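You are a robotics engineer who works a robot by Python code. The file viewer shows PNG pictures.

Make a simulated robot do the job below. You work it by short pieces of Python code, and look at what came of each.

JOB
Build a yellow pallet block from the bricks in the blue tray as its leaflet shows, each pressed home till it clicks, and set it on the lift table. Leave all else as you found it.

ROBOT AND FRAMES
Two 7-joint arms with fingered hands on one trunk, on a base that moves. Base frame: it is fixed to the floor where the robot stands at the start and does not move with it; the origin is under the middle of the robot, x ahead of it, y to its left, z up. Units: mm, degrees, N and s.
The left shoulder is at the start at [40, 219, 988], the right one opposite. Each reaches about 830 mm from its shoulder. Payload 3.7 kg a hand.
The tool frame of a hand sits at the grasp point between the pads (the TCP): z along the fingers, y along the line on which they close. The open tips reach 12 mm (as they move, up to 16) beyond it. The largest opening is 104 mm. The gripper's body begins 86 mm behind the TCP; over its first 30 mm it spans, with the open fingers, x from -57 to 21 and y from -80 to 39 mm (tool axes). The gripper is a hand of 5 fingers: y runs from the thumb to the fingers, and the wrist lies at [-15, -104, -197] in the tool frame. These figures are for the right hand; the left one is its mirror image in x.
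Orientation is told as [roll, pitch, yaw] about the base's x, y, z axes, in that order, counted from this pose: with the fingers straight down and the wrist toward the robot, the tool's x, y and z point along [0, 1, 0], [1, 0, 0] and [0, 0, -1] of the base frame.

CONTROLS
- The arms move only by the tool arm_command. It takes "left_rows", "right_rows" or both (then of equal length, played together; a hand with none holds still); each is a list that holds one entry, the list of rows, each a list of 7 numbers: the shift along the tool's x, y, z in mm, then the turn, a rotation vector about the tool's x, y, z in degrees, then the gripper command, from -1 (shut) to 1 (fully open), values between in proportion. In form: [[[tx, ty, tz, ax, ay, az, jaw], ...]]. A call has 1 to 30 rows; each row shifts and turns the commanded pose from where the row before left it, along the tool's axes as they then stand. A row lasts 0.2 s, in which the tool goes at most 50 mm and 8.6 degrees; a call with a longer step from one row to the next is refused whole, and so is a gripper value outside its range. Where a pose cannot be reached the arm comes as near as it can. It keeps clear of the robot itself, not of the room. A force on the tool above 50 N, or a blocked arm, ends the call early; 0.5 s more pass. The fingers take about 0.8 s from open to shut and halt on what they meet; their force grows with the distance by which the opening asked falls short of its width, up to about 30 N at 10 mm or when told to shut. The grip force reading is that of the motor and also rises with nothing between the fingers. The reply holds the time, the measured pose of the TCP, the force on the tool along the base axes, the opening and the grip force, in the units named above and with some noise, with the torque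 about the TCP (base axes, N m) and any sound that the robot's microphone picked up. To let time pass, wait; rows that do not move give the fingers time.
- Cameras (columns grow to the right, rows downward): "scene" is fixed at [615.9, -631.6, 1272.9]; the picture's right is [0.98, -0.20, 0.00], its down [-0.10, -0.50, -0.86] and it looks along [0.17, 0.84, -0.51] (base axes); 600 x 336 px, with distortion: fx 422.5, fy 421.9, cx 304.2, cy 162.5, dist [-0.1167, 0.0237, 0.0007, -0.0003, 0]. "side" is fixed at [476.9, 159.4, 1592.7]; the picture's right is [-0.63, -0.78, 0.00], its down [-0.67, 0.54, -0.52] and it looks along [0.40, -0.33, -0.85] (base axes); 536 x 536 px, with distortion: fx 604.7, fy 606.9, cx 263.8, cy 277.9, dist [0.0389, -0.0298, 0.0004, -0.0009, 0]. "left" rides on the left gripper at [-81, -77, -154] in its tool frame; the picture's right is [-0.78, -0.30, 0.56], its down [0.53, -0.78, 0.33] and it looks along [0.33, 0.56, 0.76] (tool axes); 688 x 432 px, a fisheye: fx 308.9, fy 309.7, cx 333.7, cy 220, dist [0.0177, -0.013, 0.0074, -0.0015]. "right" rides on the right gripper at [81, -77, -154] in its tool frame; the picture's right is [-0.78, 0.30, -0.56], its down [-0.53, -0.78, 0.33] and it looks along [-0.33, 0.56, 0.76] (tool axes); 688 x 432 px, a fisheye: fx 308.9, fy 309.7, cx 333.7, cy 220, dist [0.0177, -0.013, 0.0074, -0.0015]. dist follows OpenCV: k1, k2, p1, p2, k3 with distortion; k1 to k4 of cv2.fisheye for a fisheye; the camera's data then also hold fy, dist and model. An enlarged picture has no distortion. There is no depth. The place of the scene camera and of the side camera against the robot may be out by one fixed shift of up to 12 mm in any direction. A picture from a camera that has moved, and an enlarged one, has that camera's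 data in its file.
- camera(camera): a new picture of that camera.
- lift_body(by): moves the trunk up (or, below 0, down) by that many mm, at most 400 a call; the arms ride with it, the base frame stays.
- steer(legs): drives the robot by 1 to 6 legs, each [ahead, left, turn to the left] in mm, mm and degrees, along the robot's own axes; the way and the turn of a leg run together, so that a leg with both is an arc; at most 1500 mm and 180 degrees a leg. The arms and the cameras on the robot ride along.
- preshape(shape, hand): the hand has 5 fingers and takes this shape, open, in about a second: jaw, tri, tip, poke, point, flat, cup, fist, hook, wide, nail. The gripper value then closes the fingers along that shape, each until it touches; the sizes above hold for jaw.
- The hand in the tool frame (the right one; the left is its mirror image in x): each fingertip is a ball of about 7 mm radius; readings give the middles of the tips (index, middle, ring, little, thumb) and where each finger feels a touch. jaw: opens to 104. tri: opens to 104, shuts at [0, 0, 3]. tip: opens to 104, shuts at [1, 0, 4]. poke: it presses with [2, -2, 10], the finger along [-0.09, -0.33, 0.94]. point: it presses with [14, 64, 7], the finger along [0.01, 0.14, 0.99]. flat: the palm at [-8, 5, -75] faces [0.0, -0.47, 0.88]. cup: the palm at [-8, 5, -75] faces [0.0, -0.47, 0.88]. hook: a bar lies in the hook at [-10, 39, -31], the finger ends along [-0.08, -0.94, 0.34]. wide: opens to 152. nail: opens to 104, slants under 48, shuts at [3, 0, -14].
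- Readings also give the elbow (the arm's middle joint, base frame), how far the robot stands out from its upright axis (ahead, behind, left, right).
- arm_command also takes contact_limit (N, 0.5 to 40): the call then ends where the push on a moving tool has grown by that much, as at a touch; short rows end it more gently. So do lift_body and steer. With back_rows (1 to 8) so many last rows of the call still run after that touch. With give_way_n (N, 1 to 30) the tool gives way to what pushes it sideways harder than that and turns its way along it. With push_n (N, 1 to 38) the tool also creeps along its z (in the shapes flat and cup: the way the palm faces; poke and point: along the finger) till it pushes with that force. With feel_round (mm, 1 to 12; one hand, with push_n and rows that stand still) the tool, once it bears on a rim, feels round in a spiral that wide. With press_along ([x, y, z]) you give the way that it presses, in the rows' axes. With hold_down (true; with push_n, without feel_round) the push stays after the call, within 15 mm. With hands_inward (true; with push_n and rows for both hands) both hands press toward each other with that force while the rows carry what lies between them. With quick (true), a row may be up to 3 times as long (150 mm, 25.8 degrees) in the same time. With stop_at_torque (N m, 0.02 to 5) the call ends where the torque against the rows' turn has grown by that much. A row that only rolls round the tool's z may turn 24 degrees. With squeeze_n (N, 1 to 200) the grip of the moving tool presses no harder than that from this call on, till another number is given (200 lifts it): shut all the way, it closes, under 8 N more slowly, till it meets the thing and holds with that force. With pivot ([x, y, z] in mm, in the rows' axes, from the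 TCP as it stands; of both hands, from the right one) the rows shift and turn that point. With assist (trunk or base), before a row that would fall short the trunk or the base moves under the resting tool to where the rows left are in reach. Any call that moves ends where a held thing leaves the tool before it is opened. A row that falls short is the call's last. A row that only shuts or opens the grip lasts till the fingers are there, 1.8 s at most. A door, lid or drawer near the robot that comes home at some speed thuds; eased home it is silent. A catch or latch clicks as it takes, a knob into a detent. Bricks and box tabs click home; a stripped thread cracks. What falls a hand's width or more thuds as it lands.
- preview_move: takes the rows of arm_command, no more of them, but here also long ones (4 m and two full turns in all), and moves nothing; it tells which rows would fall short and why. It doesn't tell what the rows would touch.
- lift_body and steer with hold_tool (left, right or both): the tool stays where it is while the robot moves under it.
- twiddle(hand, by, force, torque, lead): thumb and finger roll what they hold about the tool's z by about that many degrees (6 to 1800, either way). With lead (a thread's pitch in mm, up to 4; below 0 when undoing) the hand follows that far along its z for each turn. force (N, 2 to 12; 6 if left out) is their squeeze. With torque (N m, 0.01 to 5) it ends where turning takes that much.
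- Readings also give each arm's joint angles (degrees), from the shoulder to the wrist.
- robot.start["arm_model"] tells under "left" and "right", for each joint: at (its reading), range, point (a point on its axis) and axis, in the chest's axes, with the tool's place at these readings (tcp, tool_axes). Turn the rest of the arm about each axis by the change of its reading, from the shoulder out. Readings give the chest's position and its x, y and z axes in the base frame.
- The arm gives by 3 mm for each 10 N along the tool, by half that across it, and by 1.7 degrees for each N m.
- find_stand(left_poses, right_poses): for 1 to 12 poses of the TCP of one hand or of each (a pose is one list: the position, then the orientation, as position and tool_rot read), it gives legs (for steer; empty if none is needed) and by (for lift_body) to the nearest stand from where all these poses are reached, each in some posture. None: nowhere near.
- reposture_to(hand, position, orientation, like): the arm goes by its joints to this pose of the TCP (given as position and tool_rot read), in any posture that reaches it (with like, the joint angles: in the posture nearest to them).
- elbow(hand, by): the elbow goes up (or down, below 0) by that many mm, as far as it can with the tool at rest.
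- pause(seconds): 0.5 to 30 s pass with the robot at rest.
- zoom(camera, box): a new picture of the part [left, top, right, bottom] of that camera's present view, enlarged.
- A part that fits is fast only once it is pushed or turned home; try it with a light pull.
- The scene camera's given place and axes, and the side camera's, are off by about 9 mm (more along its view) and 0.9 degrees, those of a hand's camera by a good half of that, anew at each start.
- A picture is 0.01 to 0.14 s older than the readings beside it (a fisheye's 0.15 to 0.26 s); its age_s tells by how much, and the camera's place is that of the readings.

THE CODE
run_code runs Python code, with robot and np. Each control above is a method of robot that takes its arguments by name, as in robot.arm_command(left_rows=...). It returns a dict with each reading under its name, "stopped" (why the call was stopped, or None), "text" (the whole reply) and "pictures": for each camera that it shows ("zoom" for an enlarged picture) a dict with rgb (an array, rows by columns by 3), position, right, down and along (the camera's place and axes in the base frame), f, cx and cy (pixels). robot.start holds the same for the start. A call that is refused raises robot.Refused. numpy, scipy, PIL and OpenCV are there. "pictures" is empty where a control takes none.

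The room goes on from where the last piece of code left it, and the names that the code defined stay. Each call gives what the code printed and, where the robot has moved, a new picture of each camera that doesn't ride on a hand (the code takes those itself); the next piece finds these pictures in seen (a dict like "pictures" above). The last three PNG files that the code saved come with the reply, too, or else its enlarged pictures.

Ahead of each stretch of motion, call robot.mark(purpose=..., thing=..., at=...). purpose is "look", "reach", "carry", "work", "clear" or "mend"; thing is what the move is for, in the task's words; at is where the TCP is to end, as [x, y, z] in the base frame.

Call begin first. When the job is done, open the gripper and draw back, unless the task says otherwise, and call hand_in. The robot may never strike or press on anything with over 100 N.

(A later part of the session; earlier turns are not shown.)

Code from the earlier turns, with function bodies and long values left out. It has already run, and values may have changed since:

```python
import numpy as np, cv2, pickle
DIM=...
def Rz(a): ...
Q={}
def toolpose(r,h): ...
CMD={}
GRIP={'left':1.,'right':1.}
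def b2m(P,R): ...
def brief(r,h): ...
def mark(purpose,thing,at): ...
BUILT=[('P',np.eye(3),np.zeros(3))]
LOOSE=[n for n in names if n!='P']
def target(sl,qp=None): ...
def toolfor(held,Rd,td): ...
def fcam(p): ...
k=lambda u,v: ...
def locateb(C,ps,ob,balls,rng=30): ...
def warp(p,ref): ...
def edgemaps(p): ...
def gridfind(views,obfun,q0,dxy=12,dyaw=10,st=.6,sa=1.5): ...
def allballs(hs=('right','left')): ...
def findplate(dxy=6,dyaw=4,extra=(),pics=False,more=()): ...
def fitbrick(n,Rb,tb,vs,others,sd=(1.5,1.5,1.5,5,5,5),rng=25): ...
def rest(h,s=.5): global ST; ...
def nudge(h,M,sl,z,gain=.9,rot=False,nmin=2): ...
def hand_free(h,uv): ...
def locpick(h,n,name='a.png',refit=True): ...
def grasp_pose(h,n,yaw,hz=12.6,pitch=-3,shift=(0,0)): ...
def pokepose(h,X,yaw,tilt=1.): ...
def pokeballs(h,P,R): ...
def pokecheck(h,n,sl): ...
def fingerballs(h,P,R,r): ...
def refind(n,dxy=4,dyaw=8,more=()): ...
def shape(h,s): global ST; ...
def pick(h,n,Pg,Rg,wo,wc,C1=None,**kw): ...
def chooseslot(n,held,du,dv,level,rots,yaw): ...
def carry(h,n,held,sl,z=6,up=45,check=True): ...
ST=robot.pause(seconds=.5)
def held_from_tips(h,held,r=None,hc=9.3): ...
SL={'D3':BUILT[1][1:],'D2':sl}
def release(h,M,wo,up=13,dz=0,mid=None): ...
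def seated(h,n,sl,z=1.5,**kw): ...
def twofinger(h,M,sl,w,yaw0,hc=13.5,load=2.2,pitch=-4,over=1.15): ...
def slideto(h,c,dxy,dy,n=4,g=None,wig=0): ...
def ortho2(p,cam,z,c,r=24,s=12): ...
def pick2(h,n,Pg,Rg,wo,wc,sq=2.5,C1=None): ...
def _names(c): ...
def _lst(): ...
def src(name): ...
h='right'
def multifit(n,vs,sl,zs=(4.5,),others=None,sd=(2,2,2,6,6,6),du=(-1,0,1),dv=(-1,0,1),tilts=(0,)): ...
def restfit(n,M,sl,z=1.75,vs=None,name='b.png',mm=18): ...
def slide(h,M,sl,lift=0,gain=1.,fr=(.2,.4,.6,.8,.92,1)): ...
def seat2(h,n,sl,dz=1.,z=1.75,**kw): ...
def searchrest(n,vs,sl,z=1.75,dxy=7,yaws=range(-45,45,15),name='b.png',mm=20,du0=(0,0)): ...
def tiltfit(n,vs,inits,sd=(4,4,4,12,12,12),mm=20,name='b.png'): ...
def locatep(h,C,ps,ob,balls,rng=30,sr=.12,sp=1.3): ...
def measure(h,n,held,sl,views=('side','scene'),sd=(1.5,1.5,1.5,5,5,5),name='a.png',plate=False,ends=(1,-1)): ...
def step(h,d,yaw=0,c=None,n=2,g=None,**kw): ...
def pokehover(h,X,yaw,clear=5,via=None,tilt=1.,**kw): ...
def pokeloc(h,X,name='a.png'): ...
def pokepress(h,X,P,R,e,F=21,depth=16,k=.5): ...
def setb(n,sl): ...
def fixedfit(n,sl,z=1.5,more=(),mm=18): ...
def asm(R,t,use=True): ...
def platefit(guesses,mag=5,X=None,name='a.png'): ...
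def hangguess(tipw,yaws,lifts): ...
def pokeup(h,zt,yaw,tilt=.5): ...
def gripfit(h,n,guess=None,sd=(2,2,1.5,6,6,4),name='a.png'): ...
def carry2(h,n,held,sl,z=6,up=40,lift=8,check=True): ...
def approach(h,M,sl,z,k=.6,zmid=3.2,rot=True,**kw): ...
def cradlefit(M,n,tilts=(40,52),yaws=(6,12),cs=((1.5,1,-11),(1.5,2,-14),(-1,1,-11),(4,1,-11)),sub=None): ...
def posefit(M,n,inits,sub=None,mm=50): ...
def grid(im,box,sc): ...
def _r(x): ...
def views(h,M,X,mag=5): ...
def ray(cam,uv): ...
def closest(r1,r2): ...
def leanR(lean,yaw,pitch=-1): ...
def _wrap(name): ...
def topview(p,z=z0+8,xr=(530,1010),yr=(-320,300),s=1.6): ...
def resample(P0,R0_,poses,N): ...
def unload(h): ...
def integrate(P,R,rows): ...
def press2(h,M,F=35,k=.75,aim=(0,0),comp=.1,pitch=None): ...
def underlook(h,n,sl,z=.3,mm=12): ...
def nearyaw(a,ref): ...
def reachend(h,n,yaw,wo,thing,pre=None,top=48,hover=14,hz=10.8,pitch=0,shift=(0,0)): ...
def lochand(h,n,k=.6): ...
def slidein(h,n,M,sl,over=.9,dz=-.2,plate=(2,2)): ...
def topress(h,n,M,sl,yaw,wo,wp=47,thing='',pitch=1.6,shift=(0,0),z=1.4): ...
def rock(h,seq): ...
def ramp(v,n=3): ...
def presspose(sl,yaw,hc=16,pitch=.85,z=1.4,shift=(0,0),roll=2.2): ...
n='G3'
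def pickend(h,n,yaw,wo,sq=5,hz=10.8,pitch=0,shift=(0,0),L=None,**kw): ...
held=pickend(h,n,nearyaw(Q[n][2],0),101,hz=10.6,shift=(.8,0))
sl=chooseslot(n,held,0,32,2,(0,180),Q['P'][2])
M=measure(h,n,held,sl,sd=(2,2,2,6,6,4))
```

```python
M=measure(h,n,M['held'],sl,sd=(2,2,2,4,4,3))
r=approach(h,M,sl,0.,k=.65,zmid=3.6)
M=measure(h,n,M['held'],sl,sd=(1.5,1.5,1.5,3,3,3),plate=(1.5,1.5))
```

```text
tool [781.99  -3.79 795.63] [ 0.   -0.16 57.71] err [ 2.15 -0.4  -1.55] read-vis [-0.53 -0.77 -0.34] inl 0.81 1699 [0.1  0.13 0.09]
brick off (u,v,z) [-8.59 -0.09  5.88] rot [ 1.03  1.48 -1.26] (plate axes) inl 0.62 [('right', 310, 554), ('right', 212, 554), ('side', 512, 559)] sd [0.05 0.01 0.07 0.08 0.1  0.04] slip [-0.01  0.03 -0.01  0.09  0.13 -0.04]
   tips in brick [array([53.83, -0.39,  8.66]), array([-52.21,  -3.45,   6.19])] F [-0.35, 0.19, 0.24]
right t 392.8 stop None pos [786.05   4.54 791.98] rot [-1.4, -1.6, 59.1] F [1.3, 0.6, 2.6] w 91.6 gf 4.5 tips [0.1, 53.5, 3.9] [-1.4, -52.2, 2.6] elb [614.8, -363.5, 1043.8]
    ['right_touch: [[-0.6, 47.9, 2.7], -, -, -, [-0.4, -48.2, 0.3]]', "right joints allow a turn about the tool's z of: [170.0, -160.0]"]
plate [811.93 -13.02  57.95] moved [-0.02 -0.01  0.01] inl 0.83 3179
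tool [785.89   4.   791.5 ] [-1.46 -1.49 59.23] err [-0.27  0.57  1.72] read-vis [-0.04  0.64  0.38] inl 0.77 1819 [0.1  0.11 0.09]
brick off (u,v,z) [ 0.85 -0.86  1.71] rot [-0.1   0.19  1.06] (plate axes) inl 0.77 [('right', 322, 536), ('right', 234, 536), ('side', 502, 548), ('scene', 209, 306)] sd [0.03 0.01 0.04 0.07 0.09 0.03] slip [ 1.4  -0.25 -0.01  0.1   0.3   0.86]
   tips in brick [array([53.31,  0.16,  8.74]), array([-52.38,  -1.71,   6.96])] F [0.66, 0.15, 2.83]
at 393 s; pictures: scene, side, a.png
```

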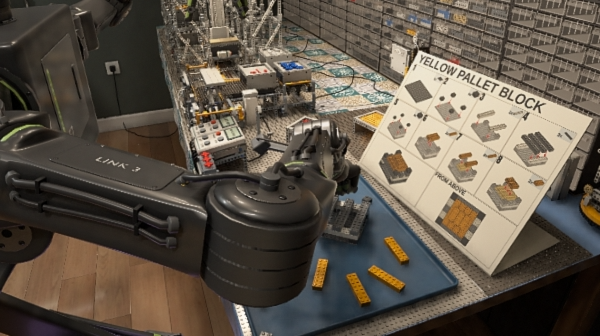

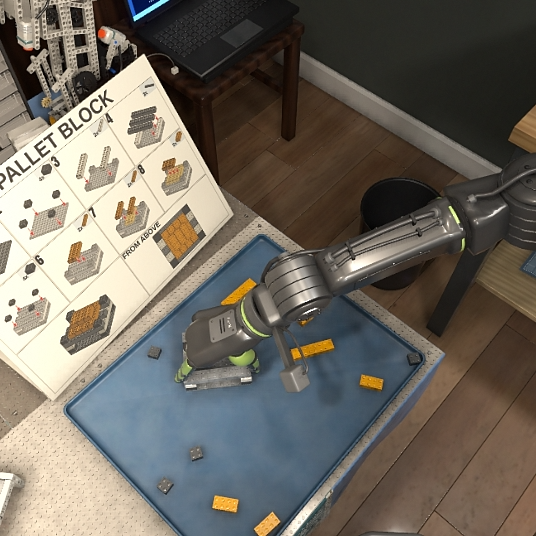

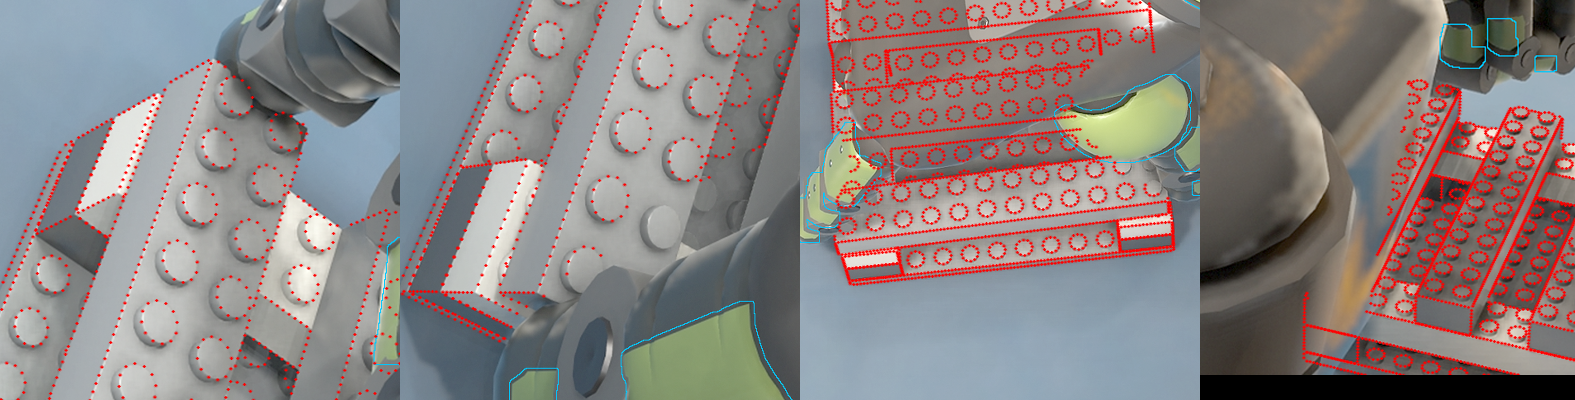

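```python
for nm in ['measure','approach','step','slidein','presspose','topress','press2','rock','ramp','underlook','setb','reachend','pickend','chooseslot','carry2','target','toolfor','slot']:
    r=src(nm); print('#',nm,r[0]); print(r[1])
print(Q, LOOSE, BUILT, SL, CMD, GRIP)
```

```text
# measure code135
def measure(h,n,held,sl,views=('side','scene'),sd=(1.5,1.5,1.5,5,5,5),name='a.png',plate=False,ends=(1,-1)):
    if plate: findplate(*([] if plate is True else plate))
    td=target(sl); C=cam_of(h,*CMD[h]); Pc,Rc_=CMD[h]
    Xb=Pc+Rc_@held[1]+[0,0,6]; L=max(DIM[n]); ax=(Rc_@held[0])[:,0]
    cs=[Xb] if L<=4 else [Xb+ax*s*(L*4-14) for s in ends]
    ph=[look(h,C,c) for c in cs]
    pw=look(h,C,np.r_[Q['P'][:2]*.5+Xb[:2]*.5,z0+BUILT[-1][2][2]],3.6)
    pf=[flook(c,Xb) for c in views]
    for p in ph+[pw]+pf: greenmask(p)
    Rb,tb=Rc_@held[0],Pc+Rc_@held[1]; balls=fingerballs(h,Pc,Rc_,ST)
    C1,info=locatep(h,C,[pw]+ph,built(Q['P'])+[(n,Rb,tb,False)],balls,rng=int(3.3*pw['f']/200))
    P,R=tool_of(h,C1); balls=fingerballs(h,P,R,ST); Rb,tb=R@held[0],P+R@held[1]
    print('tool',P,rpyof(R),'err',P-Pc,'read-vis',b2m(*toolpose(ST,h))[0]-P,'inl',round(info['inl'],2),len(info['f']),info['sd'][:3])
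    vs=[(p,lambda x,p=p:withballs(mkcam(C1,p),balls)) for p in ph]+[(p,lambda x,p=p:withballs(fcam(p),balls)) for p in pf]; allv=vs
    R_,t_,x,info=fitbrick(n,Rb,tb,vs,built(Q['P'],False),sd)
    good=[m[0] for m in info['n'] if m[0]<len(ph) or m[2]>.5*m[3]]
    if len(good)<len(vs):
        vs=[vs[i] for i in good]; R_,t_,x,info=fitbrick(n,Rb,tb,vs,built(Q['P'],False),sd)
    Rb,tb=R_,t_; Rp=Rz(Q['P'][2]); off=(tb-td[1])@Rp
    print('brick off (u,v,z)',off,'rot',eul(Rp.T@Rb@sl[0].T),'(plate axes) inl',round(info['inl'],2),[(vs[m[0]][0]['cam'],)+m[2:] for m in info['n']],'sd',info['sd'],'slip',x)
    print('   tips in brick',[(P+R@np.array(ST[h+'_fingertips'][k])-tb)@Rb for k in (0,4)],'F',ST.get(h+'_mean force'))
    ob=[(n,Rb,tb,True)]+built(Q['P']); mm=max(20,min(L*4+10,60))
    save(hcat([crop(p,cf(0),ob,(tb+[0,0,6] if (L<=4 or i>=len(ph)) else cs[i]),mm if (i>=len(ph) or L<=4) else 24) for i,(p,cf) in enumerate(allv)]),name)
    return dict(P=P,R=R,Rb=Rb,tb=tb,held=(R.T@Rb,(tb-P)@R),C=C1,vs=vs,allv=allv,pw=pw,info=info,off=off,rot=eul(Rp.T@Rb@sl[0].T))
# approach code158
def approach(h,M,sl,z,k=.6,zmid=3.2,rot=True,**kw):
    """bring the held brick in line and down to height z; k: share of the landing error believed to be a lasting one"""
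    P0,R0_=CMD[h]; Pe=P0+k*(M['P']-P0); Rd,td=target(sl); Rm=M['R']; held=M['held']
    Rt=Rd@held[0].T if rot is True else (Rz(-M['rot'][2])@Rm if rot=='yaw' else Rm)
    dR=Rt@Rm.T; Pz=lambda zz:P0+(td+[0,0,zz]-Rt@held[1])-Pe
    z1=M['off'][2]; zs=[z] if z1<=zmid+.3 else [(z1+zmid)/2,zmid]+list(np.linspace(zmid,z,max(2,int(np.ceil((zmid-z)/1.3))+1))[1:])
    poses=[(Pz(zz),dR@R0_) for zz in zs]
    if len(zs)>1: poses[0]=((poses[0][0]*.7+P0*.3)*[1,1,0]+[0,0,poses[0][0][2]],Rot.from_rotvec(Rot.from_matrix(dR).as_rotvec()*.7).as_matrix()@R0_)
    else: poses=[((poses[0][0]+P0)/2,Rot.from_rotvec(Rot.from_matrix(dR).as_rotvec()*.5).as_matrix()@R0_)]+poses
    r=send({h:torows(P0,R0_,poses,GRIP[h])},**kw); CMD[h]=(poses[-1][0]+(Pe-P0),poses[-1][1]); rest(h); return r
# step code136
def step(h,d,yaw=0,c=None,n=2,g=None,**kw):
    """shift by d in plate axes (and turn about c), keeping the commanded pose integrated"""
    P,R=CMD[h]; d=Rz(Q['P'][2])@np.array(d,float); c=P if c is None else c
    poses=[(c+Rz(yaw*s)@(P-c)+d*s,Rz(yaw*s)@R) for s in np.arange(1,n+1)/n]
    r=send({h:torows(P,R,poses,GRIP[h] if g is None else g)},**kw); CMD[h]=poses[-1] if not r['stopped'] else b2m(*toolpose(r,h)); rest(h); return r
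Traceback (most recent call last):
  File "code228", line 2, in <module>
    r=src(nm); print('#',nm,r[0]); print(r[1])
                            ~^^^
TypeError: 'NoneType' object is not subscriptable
at 393 s; pictures: none, as the robot has not moved
```

```python
import inspect
for nm in ['slidein','presspose','topress','press2','rock','ramp','underlook','setb','reachend','pickend','chooseslot','carry2','target','toolfor','slot']:
    r=src(nm)
    if r is None:
        print('#',nm,'no src', nm in globals(), getattr(getattr(globals().get(nm),'__code__',None),'co_filename',None))
    else:
        print('#',nm,r[0]); print(r[1])
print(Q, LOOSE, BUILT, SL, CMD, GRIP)
```

```text
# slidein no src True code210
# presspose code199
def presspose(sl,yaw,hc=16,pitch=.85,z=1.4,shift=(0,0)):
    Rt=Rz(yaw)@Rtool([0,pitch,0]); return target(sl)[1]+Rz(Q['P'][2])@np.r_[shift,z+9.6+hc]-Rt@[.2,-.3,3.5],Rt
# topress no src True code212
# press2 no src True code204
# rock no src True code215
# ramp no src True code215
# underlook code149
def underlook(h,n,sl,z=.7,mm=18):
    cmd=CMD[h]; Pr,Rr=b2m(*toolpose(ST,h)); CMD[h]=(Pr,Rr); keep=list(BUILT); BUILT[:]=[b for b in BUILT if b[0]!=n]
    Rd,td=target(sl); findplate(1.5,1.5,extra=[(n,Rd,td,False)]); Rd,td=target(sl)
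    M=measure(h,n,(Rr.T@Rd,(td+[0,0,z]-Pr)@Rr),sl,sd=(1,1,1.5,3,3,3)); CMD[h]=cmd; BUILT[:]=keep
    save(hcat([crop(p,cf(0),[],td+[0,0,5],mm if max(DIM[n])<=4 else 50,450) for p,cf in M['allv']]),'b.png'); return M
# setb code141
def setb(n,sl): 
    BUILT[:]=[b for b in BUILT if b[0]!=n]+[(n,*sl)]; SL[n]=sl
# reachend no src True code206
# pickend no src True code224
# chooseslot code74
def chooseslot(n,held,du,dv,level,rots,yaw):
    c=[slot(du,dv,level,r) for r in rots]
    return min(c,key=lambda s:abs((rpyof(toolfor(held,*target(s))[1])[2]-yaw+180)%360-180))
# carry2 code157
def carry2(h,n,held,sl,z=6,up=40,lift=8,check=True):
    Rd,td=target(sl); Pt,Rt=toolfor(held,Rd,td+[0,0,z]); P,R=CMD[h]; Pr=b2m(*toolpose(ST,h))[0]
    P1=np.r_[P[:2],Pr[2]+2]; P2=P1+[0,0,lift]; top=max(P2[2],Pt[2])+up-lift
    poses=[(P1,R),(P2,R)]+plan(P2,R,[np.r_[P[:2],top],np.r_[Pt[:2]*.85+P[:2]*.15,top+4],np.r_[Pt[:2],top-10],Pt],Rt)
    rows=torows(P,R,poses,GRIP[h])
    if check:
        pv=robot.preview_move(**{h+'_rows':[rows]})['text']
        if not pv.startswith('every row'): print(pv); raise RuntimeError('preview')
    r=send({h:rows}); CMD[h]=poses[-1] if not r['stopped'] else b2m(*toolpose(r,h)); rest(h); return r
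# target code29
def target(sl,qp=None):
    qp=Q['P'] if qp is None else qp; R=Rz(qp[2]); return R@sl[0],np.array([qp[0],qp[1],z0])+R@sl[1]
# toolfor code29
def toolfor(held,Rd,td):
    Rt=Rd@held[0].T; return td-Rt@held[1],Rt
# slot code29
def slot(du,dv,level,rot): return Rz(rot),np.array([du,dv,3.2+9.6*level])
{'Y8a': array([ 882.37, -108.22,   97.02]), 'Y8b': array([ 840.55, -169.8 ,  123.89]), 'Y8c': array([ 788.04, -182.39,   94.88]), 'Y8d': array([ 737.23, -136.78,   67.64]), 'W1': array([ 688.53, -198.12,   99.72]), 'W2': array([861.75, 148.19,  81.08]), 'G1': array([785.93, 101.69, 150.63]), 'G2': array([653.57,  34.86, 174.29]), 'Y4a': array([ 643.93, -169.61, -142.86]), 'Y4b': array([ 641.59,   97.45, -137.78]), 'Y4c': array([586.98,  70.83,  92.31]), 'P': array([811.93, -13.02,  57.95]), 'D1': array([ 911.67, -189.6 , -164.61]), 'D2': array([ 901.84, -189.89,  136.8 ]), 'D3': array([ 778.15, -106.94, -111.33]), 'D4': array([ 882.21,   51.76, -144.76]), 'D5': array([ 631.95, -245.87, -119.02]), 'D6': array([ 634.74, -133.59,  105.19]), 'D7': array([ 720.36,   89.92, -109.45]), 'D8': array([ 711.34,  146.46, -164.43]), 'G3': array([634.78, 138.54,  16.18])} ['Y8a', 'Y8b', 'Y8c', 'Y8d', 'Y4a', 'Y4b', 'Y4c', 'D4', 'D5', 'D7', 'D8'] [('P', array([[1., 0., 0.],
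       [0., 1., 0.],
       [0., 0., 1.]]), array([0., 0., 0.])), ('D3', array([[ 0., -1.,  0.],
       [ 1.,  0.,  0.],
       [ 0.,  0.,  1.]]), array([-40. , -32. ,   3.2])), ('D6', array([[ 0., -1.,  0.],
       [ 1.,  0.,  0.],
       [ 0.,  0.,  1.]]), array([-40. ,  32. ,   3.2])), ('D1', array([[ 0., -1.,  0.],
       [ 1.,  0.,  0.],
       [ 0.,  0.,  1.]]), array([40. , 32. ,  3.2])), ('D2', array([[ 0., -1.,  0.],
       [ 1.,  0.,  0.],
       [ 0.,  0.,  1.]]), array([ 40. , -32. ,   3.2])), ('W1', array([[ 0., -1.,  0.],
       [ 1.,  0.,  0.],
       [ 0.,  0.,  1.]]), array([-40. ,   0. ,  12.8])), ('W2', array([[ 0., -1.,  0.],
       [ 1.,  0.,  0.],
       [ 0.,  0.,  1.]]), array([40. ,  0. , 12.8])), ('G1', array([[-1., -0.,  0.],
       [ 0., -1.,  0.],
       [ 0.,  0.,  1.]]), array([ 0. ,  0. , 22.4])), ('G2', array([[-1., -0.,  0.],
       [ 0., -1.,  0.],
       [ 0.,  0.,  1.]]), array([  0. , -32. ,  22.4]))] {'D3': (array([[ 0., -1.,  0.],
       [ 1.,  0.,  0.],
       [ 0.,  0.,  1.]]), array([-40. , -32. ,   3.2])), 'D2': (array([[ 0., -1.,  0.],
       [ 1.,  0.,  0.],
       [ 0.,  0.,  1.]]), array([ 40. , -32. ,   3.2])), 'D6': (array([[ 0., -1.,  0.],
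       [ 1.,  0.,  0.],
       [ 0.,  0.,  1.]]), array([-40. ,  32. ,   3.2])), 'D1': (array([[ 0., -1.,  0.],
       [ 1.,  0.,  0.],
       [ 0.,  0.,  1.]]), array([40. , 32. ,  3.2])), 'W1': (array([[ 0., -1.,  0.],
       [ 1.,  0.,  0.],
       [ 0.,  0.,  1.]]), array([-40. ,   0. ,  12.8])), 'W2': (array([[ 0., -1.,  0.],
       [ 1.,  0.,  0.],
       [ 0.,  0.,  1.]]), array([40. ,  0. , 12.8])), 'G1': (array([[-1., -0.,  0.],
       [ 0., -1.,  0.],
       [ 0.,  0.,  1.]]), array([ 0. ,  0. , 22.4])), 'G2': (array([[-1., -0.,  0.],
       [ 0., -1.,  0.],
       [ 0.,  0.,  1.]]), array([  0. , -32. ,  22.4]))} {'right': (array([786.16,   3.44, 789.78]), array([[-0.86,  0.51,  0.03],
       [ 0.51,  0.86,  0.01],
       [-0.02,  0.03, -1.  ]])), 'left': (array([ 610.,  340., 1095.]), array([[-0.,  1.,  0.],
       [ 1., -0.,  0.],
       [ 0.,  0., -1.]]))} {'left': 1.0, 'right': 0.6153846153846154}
at 393 s; pictures: none, as the robot has not moved
```

```python
import linecache
print(src('src'))
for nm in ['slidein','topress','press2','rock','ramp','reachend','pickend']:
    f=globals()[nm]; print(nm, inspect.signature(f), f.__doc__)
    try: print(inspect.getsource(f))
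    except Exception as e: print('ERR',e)
```

```text
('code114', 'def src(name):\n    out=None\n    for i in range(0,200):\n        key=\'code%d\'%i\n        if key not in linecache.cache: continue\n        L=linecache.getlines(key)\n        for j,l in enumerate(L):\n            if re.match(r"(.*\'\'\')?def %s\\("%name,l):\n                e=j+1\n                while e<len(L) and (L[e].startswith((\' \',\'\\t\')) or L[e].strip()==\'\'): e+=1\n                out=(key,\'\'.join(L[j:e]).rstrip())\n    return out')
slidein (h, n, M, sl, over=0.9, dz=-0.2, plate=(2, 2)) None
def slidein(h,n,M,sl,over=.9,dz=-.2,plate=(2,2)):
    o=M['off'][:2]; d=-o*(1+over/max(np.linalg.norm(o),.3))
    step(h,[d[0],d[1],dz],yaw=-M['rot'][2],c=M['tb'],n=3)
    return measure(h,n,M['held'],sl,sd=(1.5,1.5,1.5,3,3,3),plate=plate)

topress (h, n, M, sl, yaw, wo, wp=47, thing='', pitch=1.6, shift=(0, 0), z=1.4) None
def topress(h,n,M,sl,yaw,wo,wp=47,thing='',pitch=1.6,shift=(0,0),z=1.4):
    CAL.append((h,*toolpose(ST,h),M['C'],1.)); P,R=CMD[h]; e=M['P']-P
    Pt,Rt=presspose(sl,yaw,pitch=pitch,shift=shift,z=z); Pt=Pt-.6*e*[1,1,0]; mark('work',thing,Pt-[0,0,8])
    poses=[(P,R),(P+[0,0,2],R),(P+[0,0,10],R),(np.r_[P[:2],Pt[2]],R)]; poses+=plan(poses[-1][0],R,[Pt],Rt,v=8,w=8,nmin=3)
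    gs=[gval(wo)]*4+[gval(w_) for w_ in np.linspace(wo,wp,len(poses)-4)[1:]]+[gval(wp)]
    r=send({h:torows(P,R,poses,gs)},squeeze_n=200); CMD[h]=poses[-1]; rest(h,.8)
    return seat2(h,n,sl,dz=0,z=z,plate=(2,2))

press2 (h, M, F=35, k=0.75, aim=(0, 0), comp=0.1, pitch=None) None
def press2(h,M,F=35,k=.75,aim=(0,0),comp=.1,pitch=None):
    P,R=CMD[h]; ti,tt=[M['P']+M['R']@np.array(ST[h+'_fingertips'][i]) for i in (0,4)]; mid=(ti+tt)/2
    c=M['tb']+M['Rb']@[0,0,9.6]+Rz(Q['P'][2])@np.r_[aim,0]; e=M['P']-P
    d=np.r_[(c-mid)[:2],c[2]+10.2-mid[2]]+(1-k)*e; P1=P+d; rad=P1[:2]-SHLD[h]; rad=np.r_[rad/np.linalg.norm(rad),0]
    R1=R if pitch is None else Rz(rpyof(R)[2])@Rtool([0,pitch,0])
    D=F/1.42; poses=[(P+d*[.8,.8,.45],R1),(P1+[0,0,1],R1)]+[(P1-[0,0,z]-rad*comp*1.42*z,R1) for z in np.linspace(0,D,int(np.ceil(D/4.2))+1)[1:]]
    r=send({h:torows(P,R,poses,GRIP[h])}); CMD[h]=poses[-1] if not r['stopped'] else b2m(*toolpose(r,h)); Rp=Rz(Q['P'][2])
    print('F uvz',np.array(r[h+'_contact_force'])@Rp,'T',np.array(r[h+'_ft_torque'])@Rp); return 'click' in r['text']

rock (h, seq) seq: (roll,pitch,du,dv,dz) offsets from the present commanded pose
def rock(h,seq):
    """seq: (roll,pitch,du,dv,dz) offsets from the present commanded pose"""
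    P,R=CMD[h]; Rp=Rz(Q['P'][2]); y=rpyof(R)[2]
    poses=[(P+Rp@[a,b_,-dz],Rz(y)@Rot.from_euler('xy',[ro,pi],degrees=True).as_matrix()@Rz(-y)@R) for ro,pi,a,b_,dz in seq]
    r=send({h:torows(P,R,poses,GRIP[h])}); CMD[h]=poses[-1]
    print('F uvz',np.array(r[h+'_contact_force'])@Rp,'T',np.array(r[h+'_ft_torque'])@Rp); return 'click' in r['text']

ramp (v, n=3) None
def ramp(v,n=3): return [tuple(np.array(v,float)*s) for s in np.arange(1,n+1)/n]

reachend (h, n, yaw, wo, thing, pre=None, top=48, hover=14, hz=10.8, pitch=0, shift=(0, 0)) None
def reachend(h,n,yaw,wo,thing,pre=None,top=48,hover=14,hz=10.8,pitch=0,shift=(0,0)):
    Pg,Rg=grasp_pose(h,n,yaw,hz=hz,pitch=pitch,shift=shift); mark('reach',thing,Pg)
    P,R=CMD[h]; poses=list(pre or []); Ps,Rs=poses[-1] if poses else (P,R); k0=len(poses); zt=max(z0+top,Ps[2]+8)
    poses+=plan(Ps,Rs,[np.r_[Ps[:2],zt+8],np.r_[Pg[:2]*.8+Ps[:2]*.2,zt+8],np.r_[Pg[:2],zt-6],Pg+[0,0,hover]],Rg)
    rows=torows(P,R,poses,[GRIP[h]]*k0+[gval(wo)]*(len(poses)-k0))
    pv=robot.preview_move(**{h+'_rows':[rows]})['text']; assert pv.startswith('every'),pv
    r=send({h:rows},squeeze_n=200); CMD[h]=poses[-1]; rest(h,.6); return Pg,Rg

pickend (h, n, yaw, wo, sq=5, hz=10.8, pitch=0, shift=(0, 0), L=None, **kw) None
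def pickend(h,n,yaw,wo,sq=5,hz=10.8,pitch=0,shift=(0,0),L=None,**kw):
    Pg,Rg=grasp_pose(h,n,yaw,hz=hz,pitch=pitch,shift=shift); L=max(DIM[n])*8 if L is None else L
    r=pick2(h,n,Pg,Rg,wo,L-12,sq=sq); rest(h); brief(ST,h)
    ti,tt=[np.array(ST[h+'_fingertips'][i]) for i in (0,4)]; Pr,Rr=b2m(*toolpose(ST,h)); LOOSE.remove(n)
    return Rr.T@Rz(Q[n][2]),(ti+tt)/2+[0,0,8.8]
at 393 s; pictures: none, as the robot has not moved
```

```python
print(h,n,sl, M['off'],M['rot'])
mark('carry','third grey 2x12 brick',CMD[h][0])
M=slidein(h,n,M,sl)
```

```text
right G3 (array([[ 1., -0.,  0.],
       [ 0.,  1.,  0.],
       [ 0.,  0.,  1.]]), array([ 0. , 32. , 22.4])) [ 0.85 -0.86  1.71] [-0.1   0.19  1.06]
right t 394.2 stop None pos [783.75   3.54 790.98] rot [-1.4, -1.5, 58.3] F [0.6, 0.3, 1.1] w 91.5 gf 4.8 tips [-1.6, 53.9, 4.3] [-1.4, -52.2, 2.6] elb [619.2, -368.3, 1041.5]
    ['right_touch: [[-0.6, 47.4, 2.7], -, -, -, [-0.5, -47.0, 1.4]]', "right joints allow a turn about the tool's z of: [170.0, -160.0]"]
plate [811.72 -13.17  57.86] moved [-0.21 -0.16 -0.09] inl 0.83 3233
tool [783.83   3.83 791.62] [-1.48 -1.48 58.32] err [-0.27  0.86  2.04] read-vis [ 0.02 -0.39 -0.64] inl 0.8 1839 [0.1  0.11 0.09]
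brick off (u,v,z) [0.05 0.45 1.53] rot [-0.75 -0.01  0.68] (plate axes) inl 0.75 [('right', 332, 546), ('right', 233, 546), ('side', 507, 552), ('scene', 218, 337)] sd [0.03 0.01 0.04 0.07 0.09 0.03] slip [ 0.28  0.09 -0.3  -0.15 -0.65  0.44]
   tips in brick [array([53.5 , -1.81,  8.47]), array([-52.61,  -1.15,   7.44])] F [0.41, 0.44, 0.92]
at 395 s; pictures: scene, side, a.png
```

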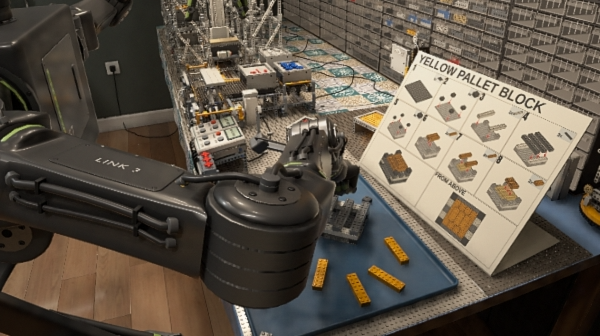

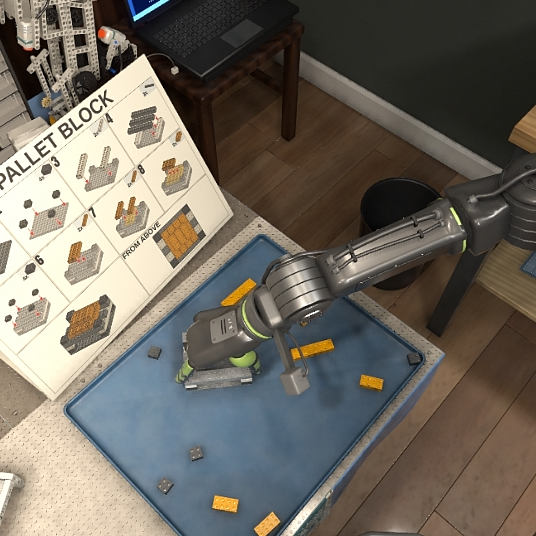

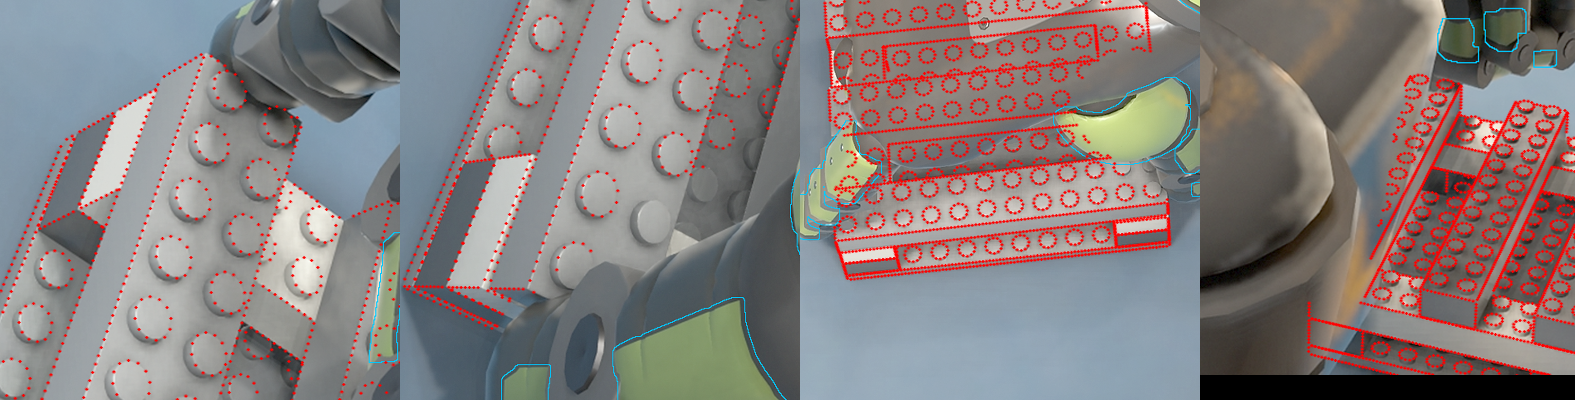

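```python
c=M['tb']+M['Rb']@[-40,0,0]
step(h,[0,-0.5,-.6],yaw=-1.0,c=c,n=3)
M=measure(h,n,M['held'],sl,sd=(1.5,1.5,1.5,3,3,3),plate=(2,2))
```

```text
right t 395.7 stop None pos [785.05   3.94 790.78] rot [-1.4, -1.4, 57.5] F [0.2, 1.5, 1.8] w 91.6 gf 4.9 tips [0.5, 53.9, 4.4] [-1.4, -52.2, 2.6] elb [618.1, -366.2, 1041.2]
    ['right_touch: [[-0.5, 47.5, 1.7], -, -, -, [-0.9, -48.0, 1.6]]', "right joints allow a turn about the tool's z of: [170.0, -160.0]"]
plate [811.72 -13.17  57.86] moved [0.   0.   0.01] inl 0.83 3227
tool [784.86   3.52 791.15] [-1.53 -1.4  57.54] err [-0.23  1.19  2.17] read-vis [ 0.19  0.42 -0.37] inl 0.79 1837 [0.1  0.11 0.09]
brick off (u,v,z) [-0.    0.05  1.37] rot [-0.25  0.22 -0.05] (plate axes) inl 0.75 [('right', 319, 537), ('right', 232, 537), ('side', 505, 547), ('scene', 231, 333)] sd [0.03 0.01 0.04 0.07 0.09 0.03] slip [-0.69  0.06  0.32  0.18  0.54  0.06]
   tips in brick [array([52.8 , -0.23,  8.72]), array([-52.3 ,  -1.68,   7.01])] F [-0.96, -0.37, 3.14]
at 396 s; pictures: scene, side, a.png
```

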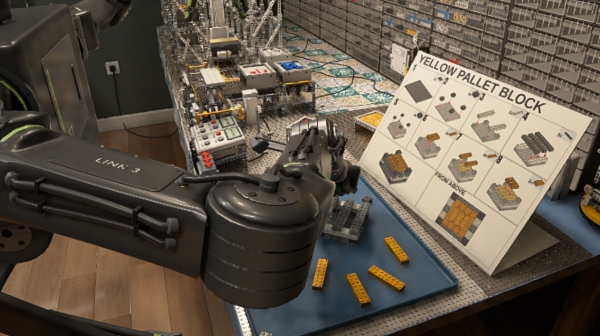

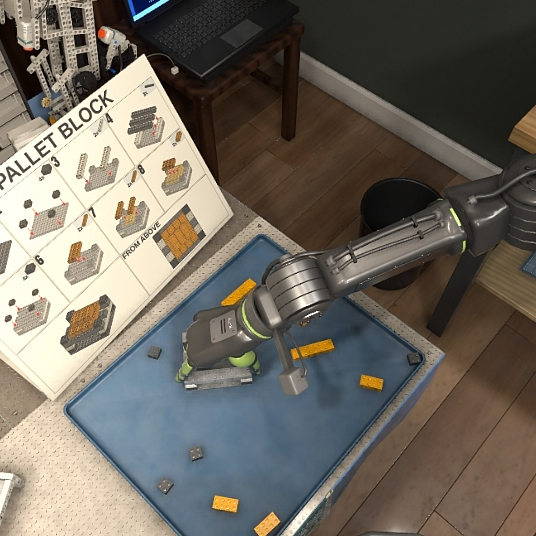

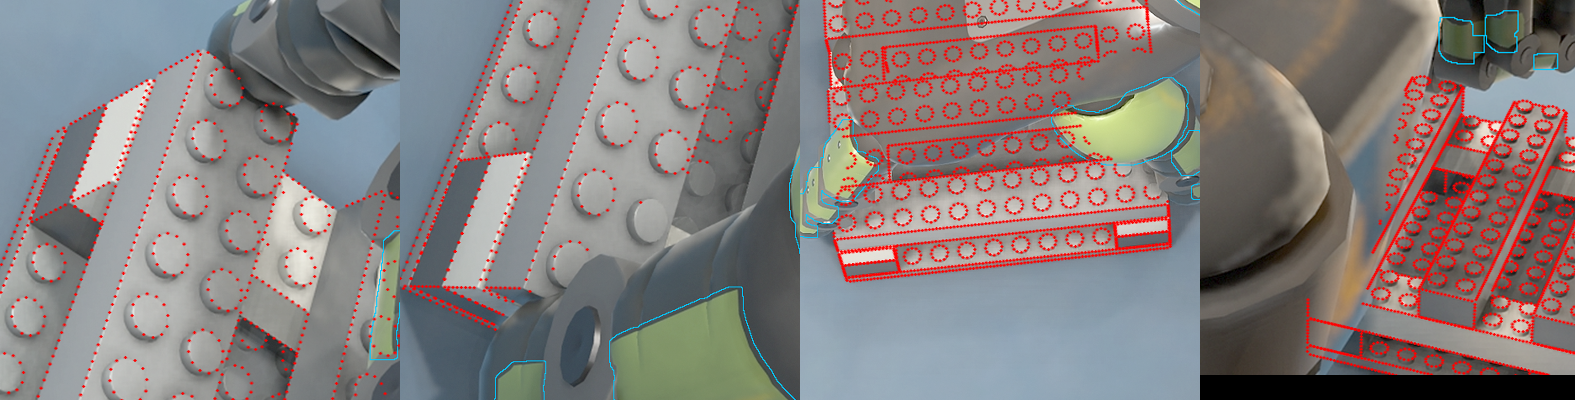

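```python
M=topress(h,n,M,sl,Q['P'][2],104,thing='third grey 2x12 brick',pitch=2.5)
```

```text
right t 398.9 stop None pos [784.14   4.25 811.48] rot [2.4, 2.6, 58.0] F [0.0, 0.0, -0.3] w 49.5 gf 2.6 tips [-0.7, 30.2, 4.5] [0.1, -33.7, 3.6] elb [621.3, -357.4, 1058.0]
    ["right joints allow a turn about the tool's z of: [180.0, -110.0]"]
plate [811.73 -13.19  57.85] moved [ 0.01 -0.02 -0.01] inl 0.83 3270
tool [784.72   4.95 811.53] [ 2.36  2.57 58.06] err [-0.56  1.61  2.33] read-vis [-0.49 -0.7  -0.15] inl 0.79 1997 [0.11 0.11 0.07]
brick off (u,v,z) [-0.04 -0.02  1.46] rot [-0.03  0.25 -0.07] (plate axes) inl 0.79 [('right', 292, 509), ('right', 274, 509), ('side', 487, 515)] sd [0.04 0.01 0.08 0.1  0.12 0.04] slip [ 0.64 -1.64 -2.27 -0.25 -0.07 -0.27]
   tips in brick [array([30.88,  0.15, 25.6 ]), array([-29.9 ,   0.48,  29.8 ])] F [-0.06, -0.12, 0.08]
at 400 s; pictures: scene, side, a.png
```

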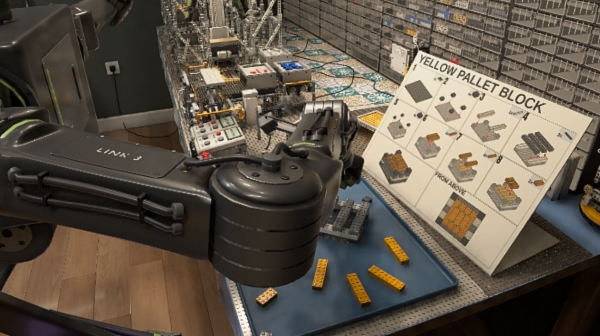

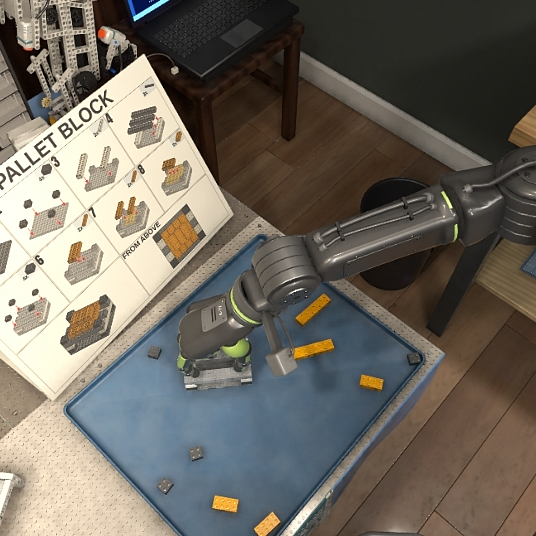

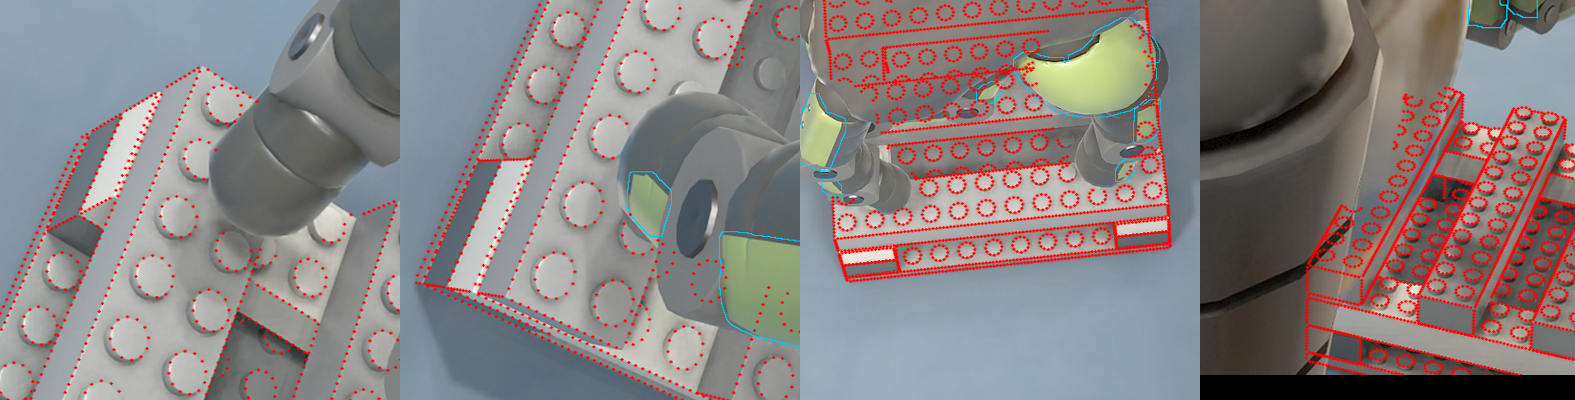

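```python
ok=press2(h,M,39,aim=(0,-.8)); print(ok)
```

```text
>>> arm_command heard: click
right t 401.9 stop None pos [786.54   4.95 800.08] rot [1.9, 0.3, 57.8] F [2.8, -3.4, 38.5] w 45.3 gf 0.0 tips [-0.5, 28.6, 3.7] [-1.1, -31.0, 2.7] elb [619.7, -358.3, 1049.0]
    ['right_touch: [[3.1, 31.7, 11.9], -, -, -, [1.7, -35.8, 10.6]]', "right joints allow a turn about the tool's z of: [180.0, -100.0]", 'heard: click']
F uvz [-1.39 -4.18 38.5 ] T [ 0.1  -0.31  0.  ]
True
at 402 s; pictures: scene, side
```

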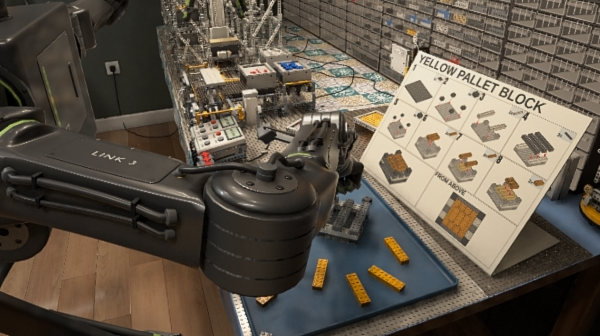

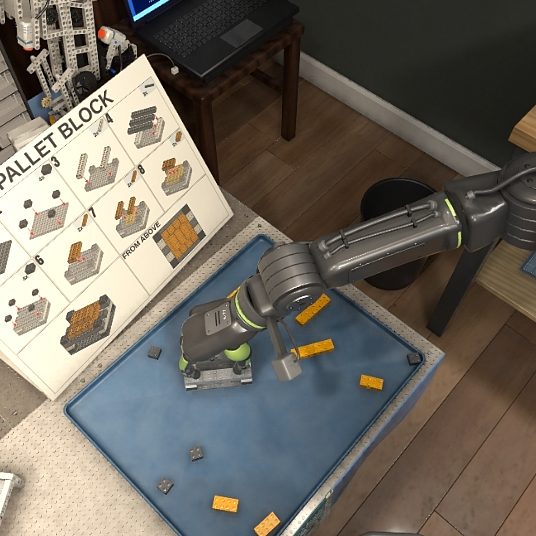

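```python
M2=underlook(h,n,sl,z=.3); setb('G3',sl)
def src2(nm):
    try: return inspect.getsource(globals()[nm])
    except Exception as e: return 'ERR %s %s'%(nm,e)
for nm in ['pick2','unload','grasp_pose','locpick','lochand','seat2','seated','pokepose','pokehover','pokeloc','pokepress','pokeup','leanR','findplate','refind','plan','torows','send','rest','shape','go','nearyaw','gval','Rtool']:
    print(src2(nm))
```

```text
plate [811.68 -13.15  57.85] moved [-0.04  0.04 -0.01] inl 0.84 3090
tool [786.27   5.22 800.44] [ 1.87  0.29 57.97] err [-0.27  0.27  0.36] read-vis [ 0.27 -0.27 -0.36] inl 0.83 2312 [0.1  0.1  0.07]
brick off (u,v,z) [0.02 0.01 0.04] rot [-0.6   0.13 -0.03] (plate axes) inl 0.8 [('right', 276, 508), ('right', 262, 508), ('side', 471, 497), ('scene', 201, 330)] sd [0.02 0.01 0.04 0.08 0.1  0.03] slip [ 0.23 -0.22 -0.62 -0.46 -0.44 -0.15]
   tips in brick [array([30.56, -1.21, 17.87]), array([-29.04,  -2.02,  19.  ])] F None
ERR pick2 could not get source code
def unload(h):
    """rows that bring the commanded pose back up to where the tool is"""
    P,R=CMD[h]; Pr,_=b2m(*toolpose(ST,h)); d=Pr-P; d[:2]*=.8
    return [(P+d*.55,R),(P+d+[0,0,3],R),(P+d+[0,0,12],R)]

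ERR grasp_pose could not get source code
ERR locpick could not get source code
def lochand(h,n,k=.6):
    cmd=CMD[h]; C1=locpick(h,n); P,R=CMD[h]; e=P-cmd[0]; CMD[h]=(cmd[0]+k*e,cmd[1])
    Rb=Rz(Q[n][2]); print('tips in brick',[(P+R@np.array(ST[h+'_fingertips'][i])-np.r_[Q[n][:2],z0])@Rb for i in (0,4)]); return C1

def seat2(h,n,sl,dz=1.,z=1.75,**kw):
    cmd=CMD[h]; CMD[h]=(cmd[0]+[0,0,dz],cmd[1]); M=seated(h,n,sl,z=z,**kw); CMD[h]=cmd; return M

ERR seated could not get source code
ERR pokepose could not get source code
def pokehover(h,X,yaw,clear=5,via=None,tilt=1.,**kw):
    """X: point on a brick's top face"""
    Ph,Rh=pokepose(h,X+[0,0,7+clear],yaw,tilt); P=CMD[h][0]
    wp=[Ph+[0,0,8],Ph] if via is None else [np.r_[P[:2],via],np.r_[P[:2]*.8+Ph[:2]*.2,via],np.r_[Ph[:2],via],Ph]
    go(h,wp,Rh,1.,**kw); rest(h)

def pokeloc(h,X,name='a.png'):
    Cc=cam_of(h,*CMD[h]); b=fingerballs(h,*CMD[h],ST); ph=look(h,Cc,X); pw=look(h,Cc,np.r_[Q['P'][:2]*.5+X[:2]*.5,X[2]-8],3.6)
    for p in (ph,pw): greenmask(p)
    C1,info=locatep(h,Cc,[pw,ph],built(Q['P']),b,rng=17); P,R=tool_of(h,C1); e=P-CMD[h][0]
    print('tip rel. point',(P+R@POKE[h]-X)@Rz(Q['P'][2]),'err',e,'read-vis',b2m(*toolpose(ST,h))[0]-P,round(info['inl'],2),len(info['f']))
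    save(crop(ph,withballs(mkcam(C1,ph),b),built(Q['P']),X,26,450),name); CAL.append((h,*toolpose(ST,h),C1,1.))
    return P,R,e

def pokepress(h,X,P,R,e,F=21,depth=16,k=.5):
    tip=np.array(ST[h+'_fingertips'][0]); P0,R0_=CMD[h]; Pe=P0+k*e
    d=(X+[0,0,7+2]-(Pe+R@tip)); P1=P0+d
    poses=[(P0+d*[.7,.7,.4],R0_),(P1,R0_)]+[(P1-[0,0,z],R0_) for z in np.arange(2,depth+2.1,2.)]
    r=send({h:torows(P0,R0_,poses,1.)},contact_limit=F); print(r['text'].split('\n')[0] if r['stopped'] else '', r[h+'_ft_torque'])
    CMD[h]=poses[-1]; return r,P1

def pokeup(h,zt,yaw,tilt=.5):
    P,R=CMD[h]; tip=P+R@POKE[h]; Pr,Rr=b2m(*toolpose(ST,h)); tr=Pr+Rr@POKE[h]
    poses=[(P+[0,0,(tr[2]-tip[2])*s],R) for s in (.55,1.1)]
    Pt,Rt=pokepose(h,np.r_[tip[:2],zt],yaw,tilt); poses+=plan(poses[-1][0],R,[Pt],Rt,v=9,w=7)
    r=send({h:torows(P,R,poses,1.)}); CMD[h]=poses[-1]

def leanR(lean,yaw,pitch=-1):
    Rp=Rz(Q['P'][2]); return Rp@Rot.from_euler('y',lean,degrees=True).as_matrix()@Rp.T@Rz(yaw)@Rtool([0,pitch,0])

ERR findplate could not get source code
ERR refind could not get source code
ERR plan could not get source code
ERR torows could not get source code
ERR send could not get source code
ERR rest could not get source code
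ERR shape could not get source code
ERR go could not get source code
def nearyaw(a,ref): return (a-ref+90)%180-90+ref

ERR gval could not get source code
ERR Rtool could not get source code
at 402 s; pictures: a.png, b.png
```

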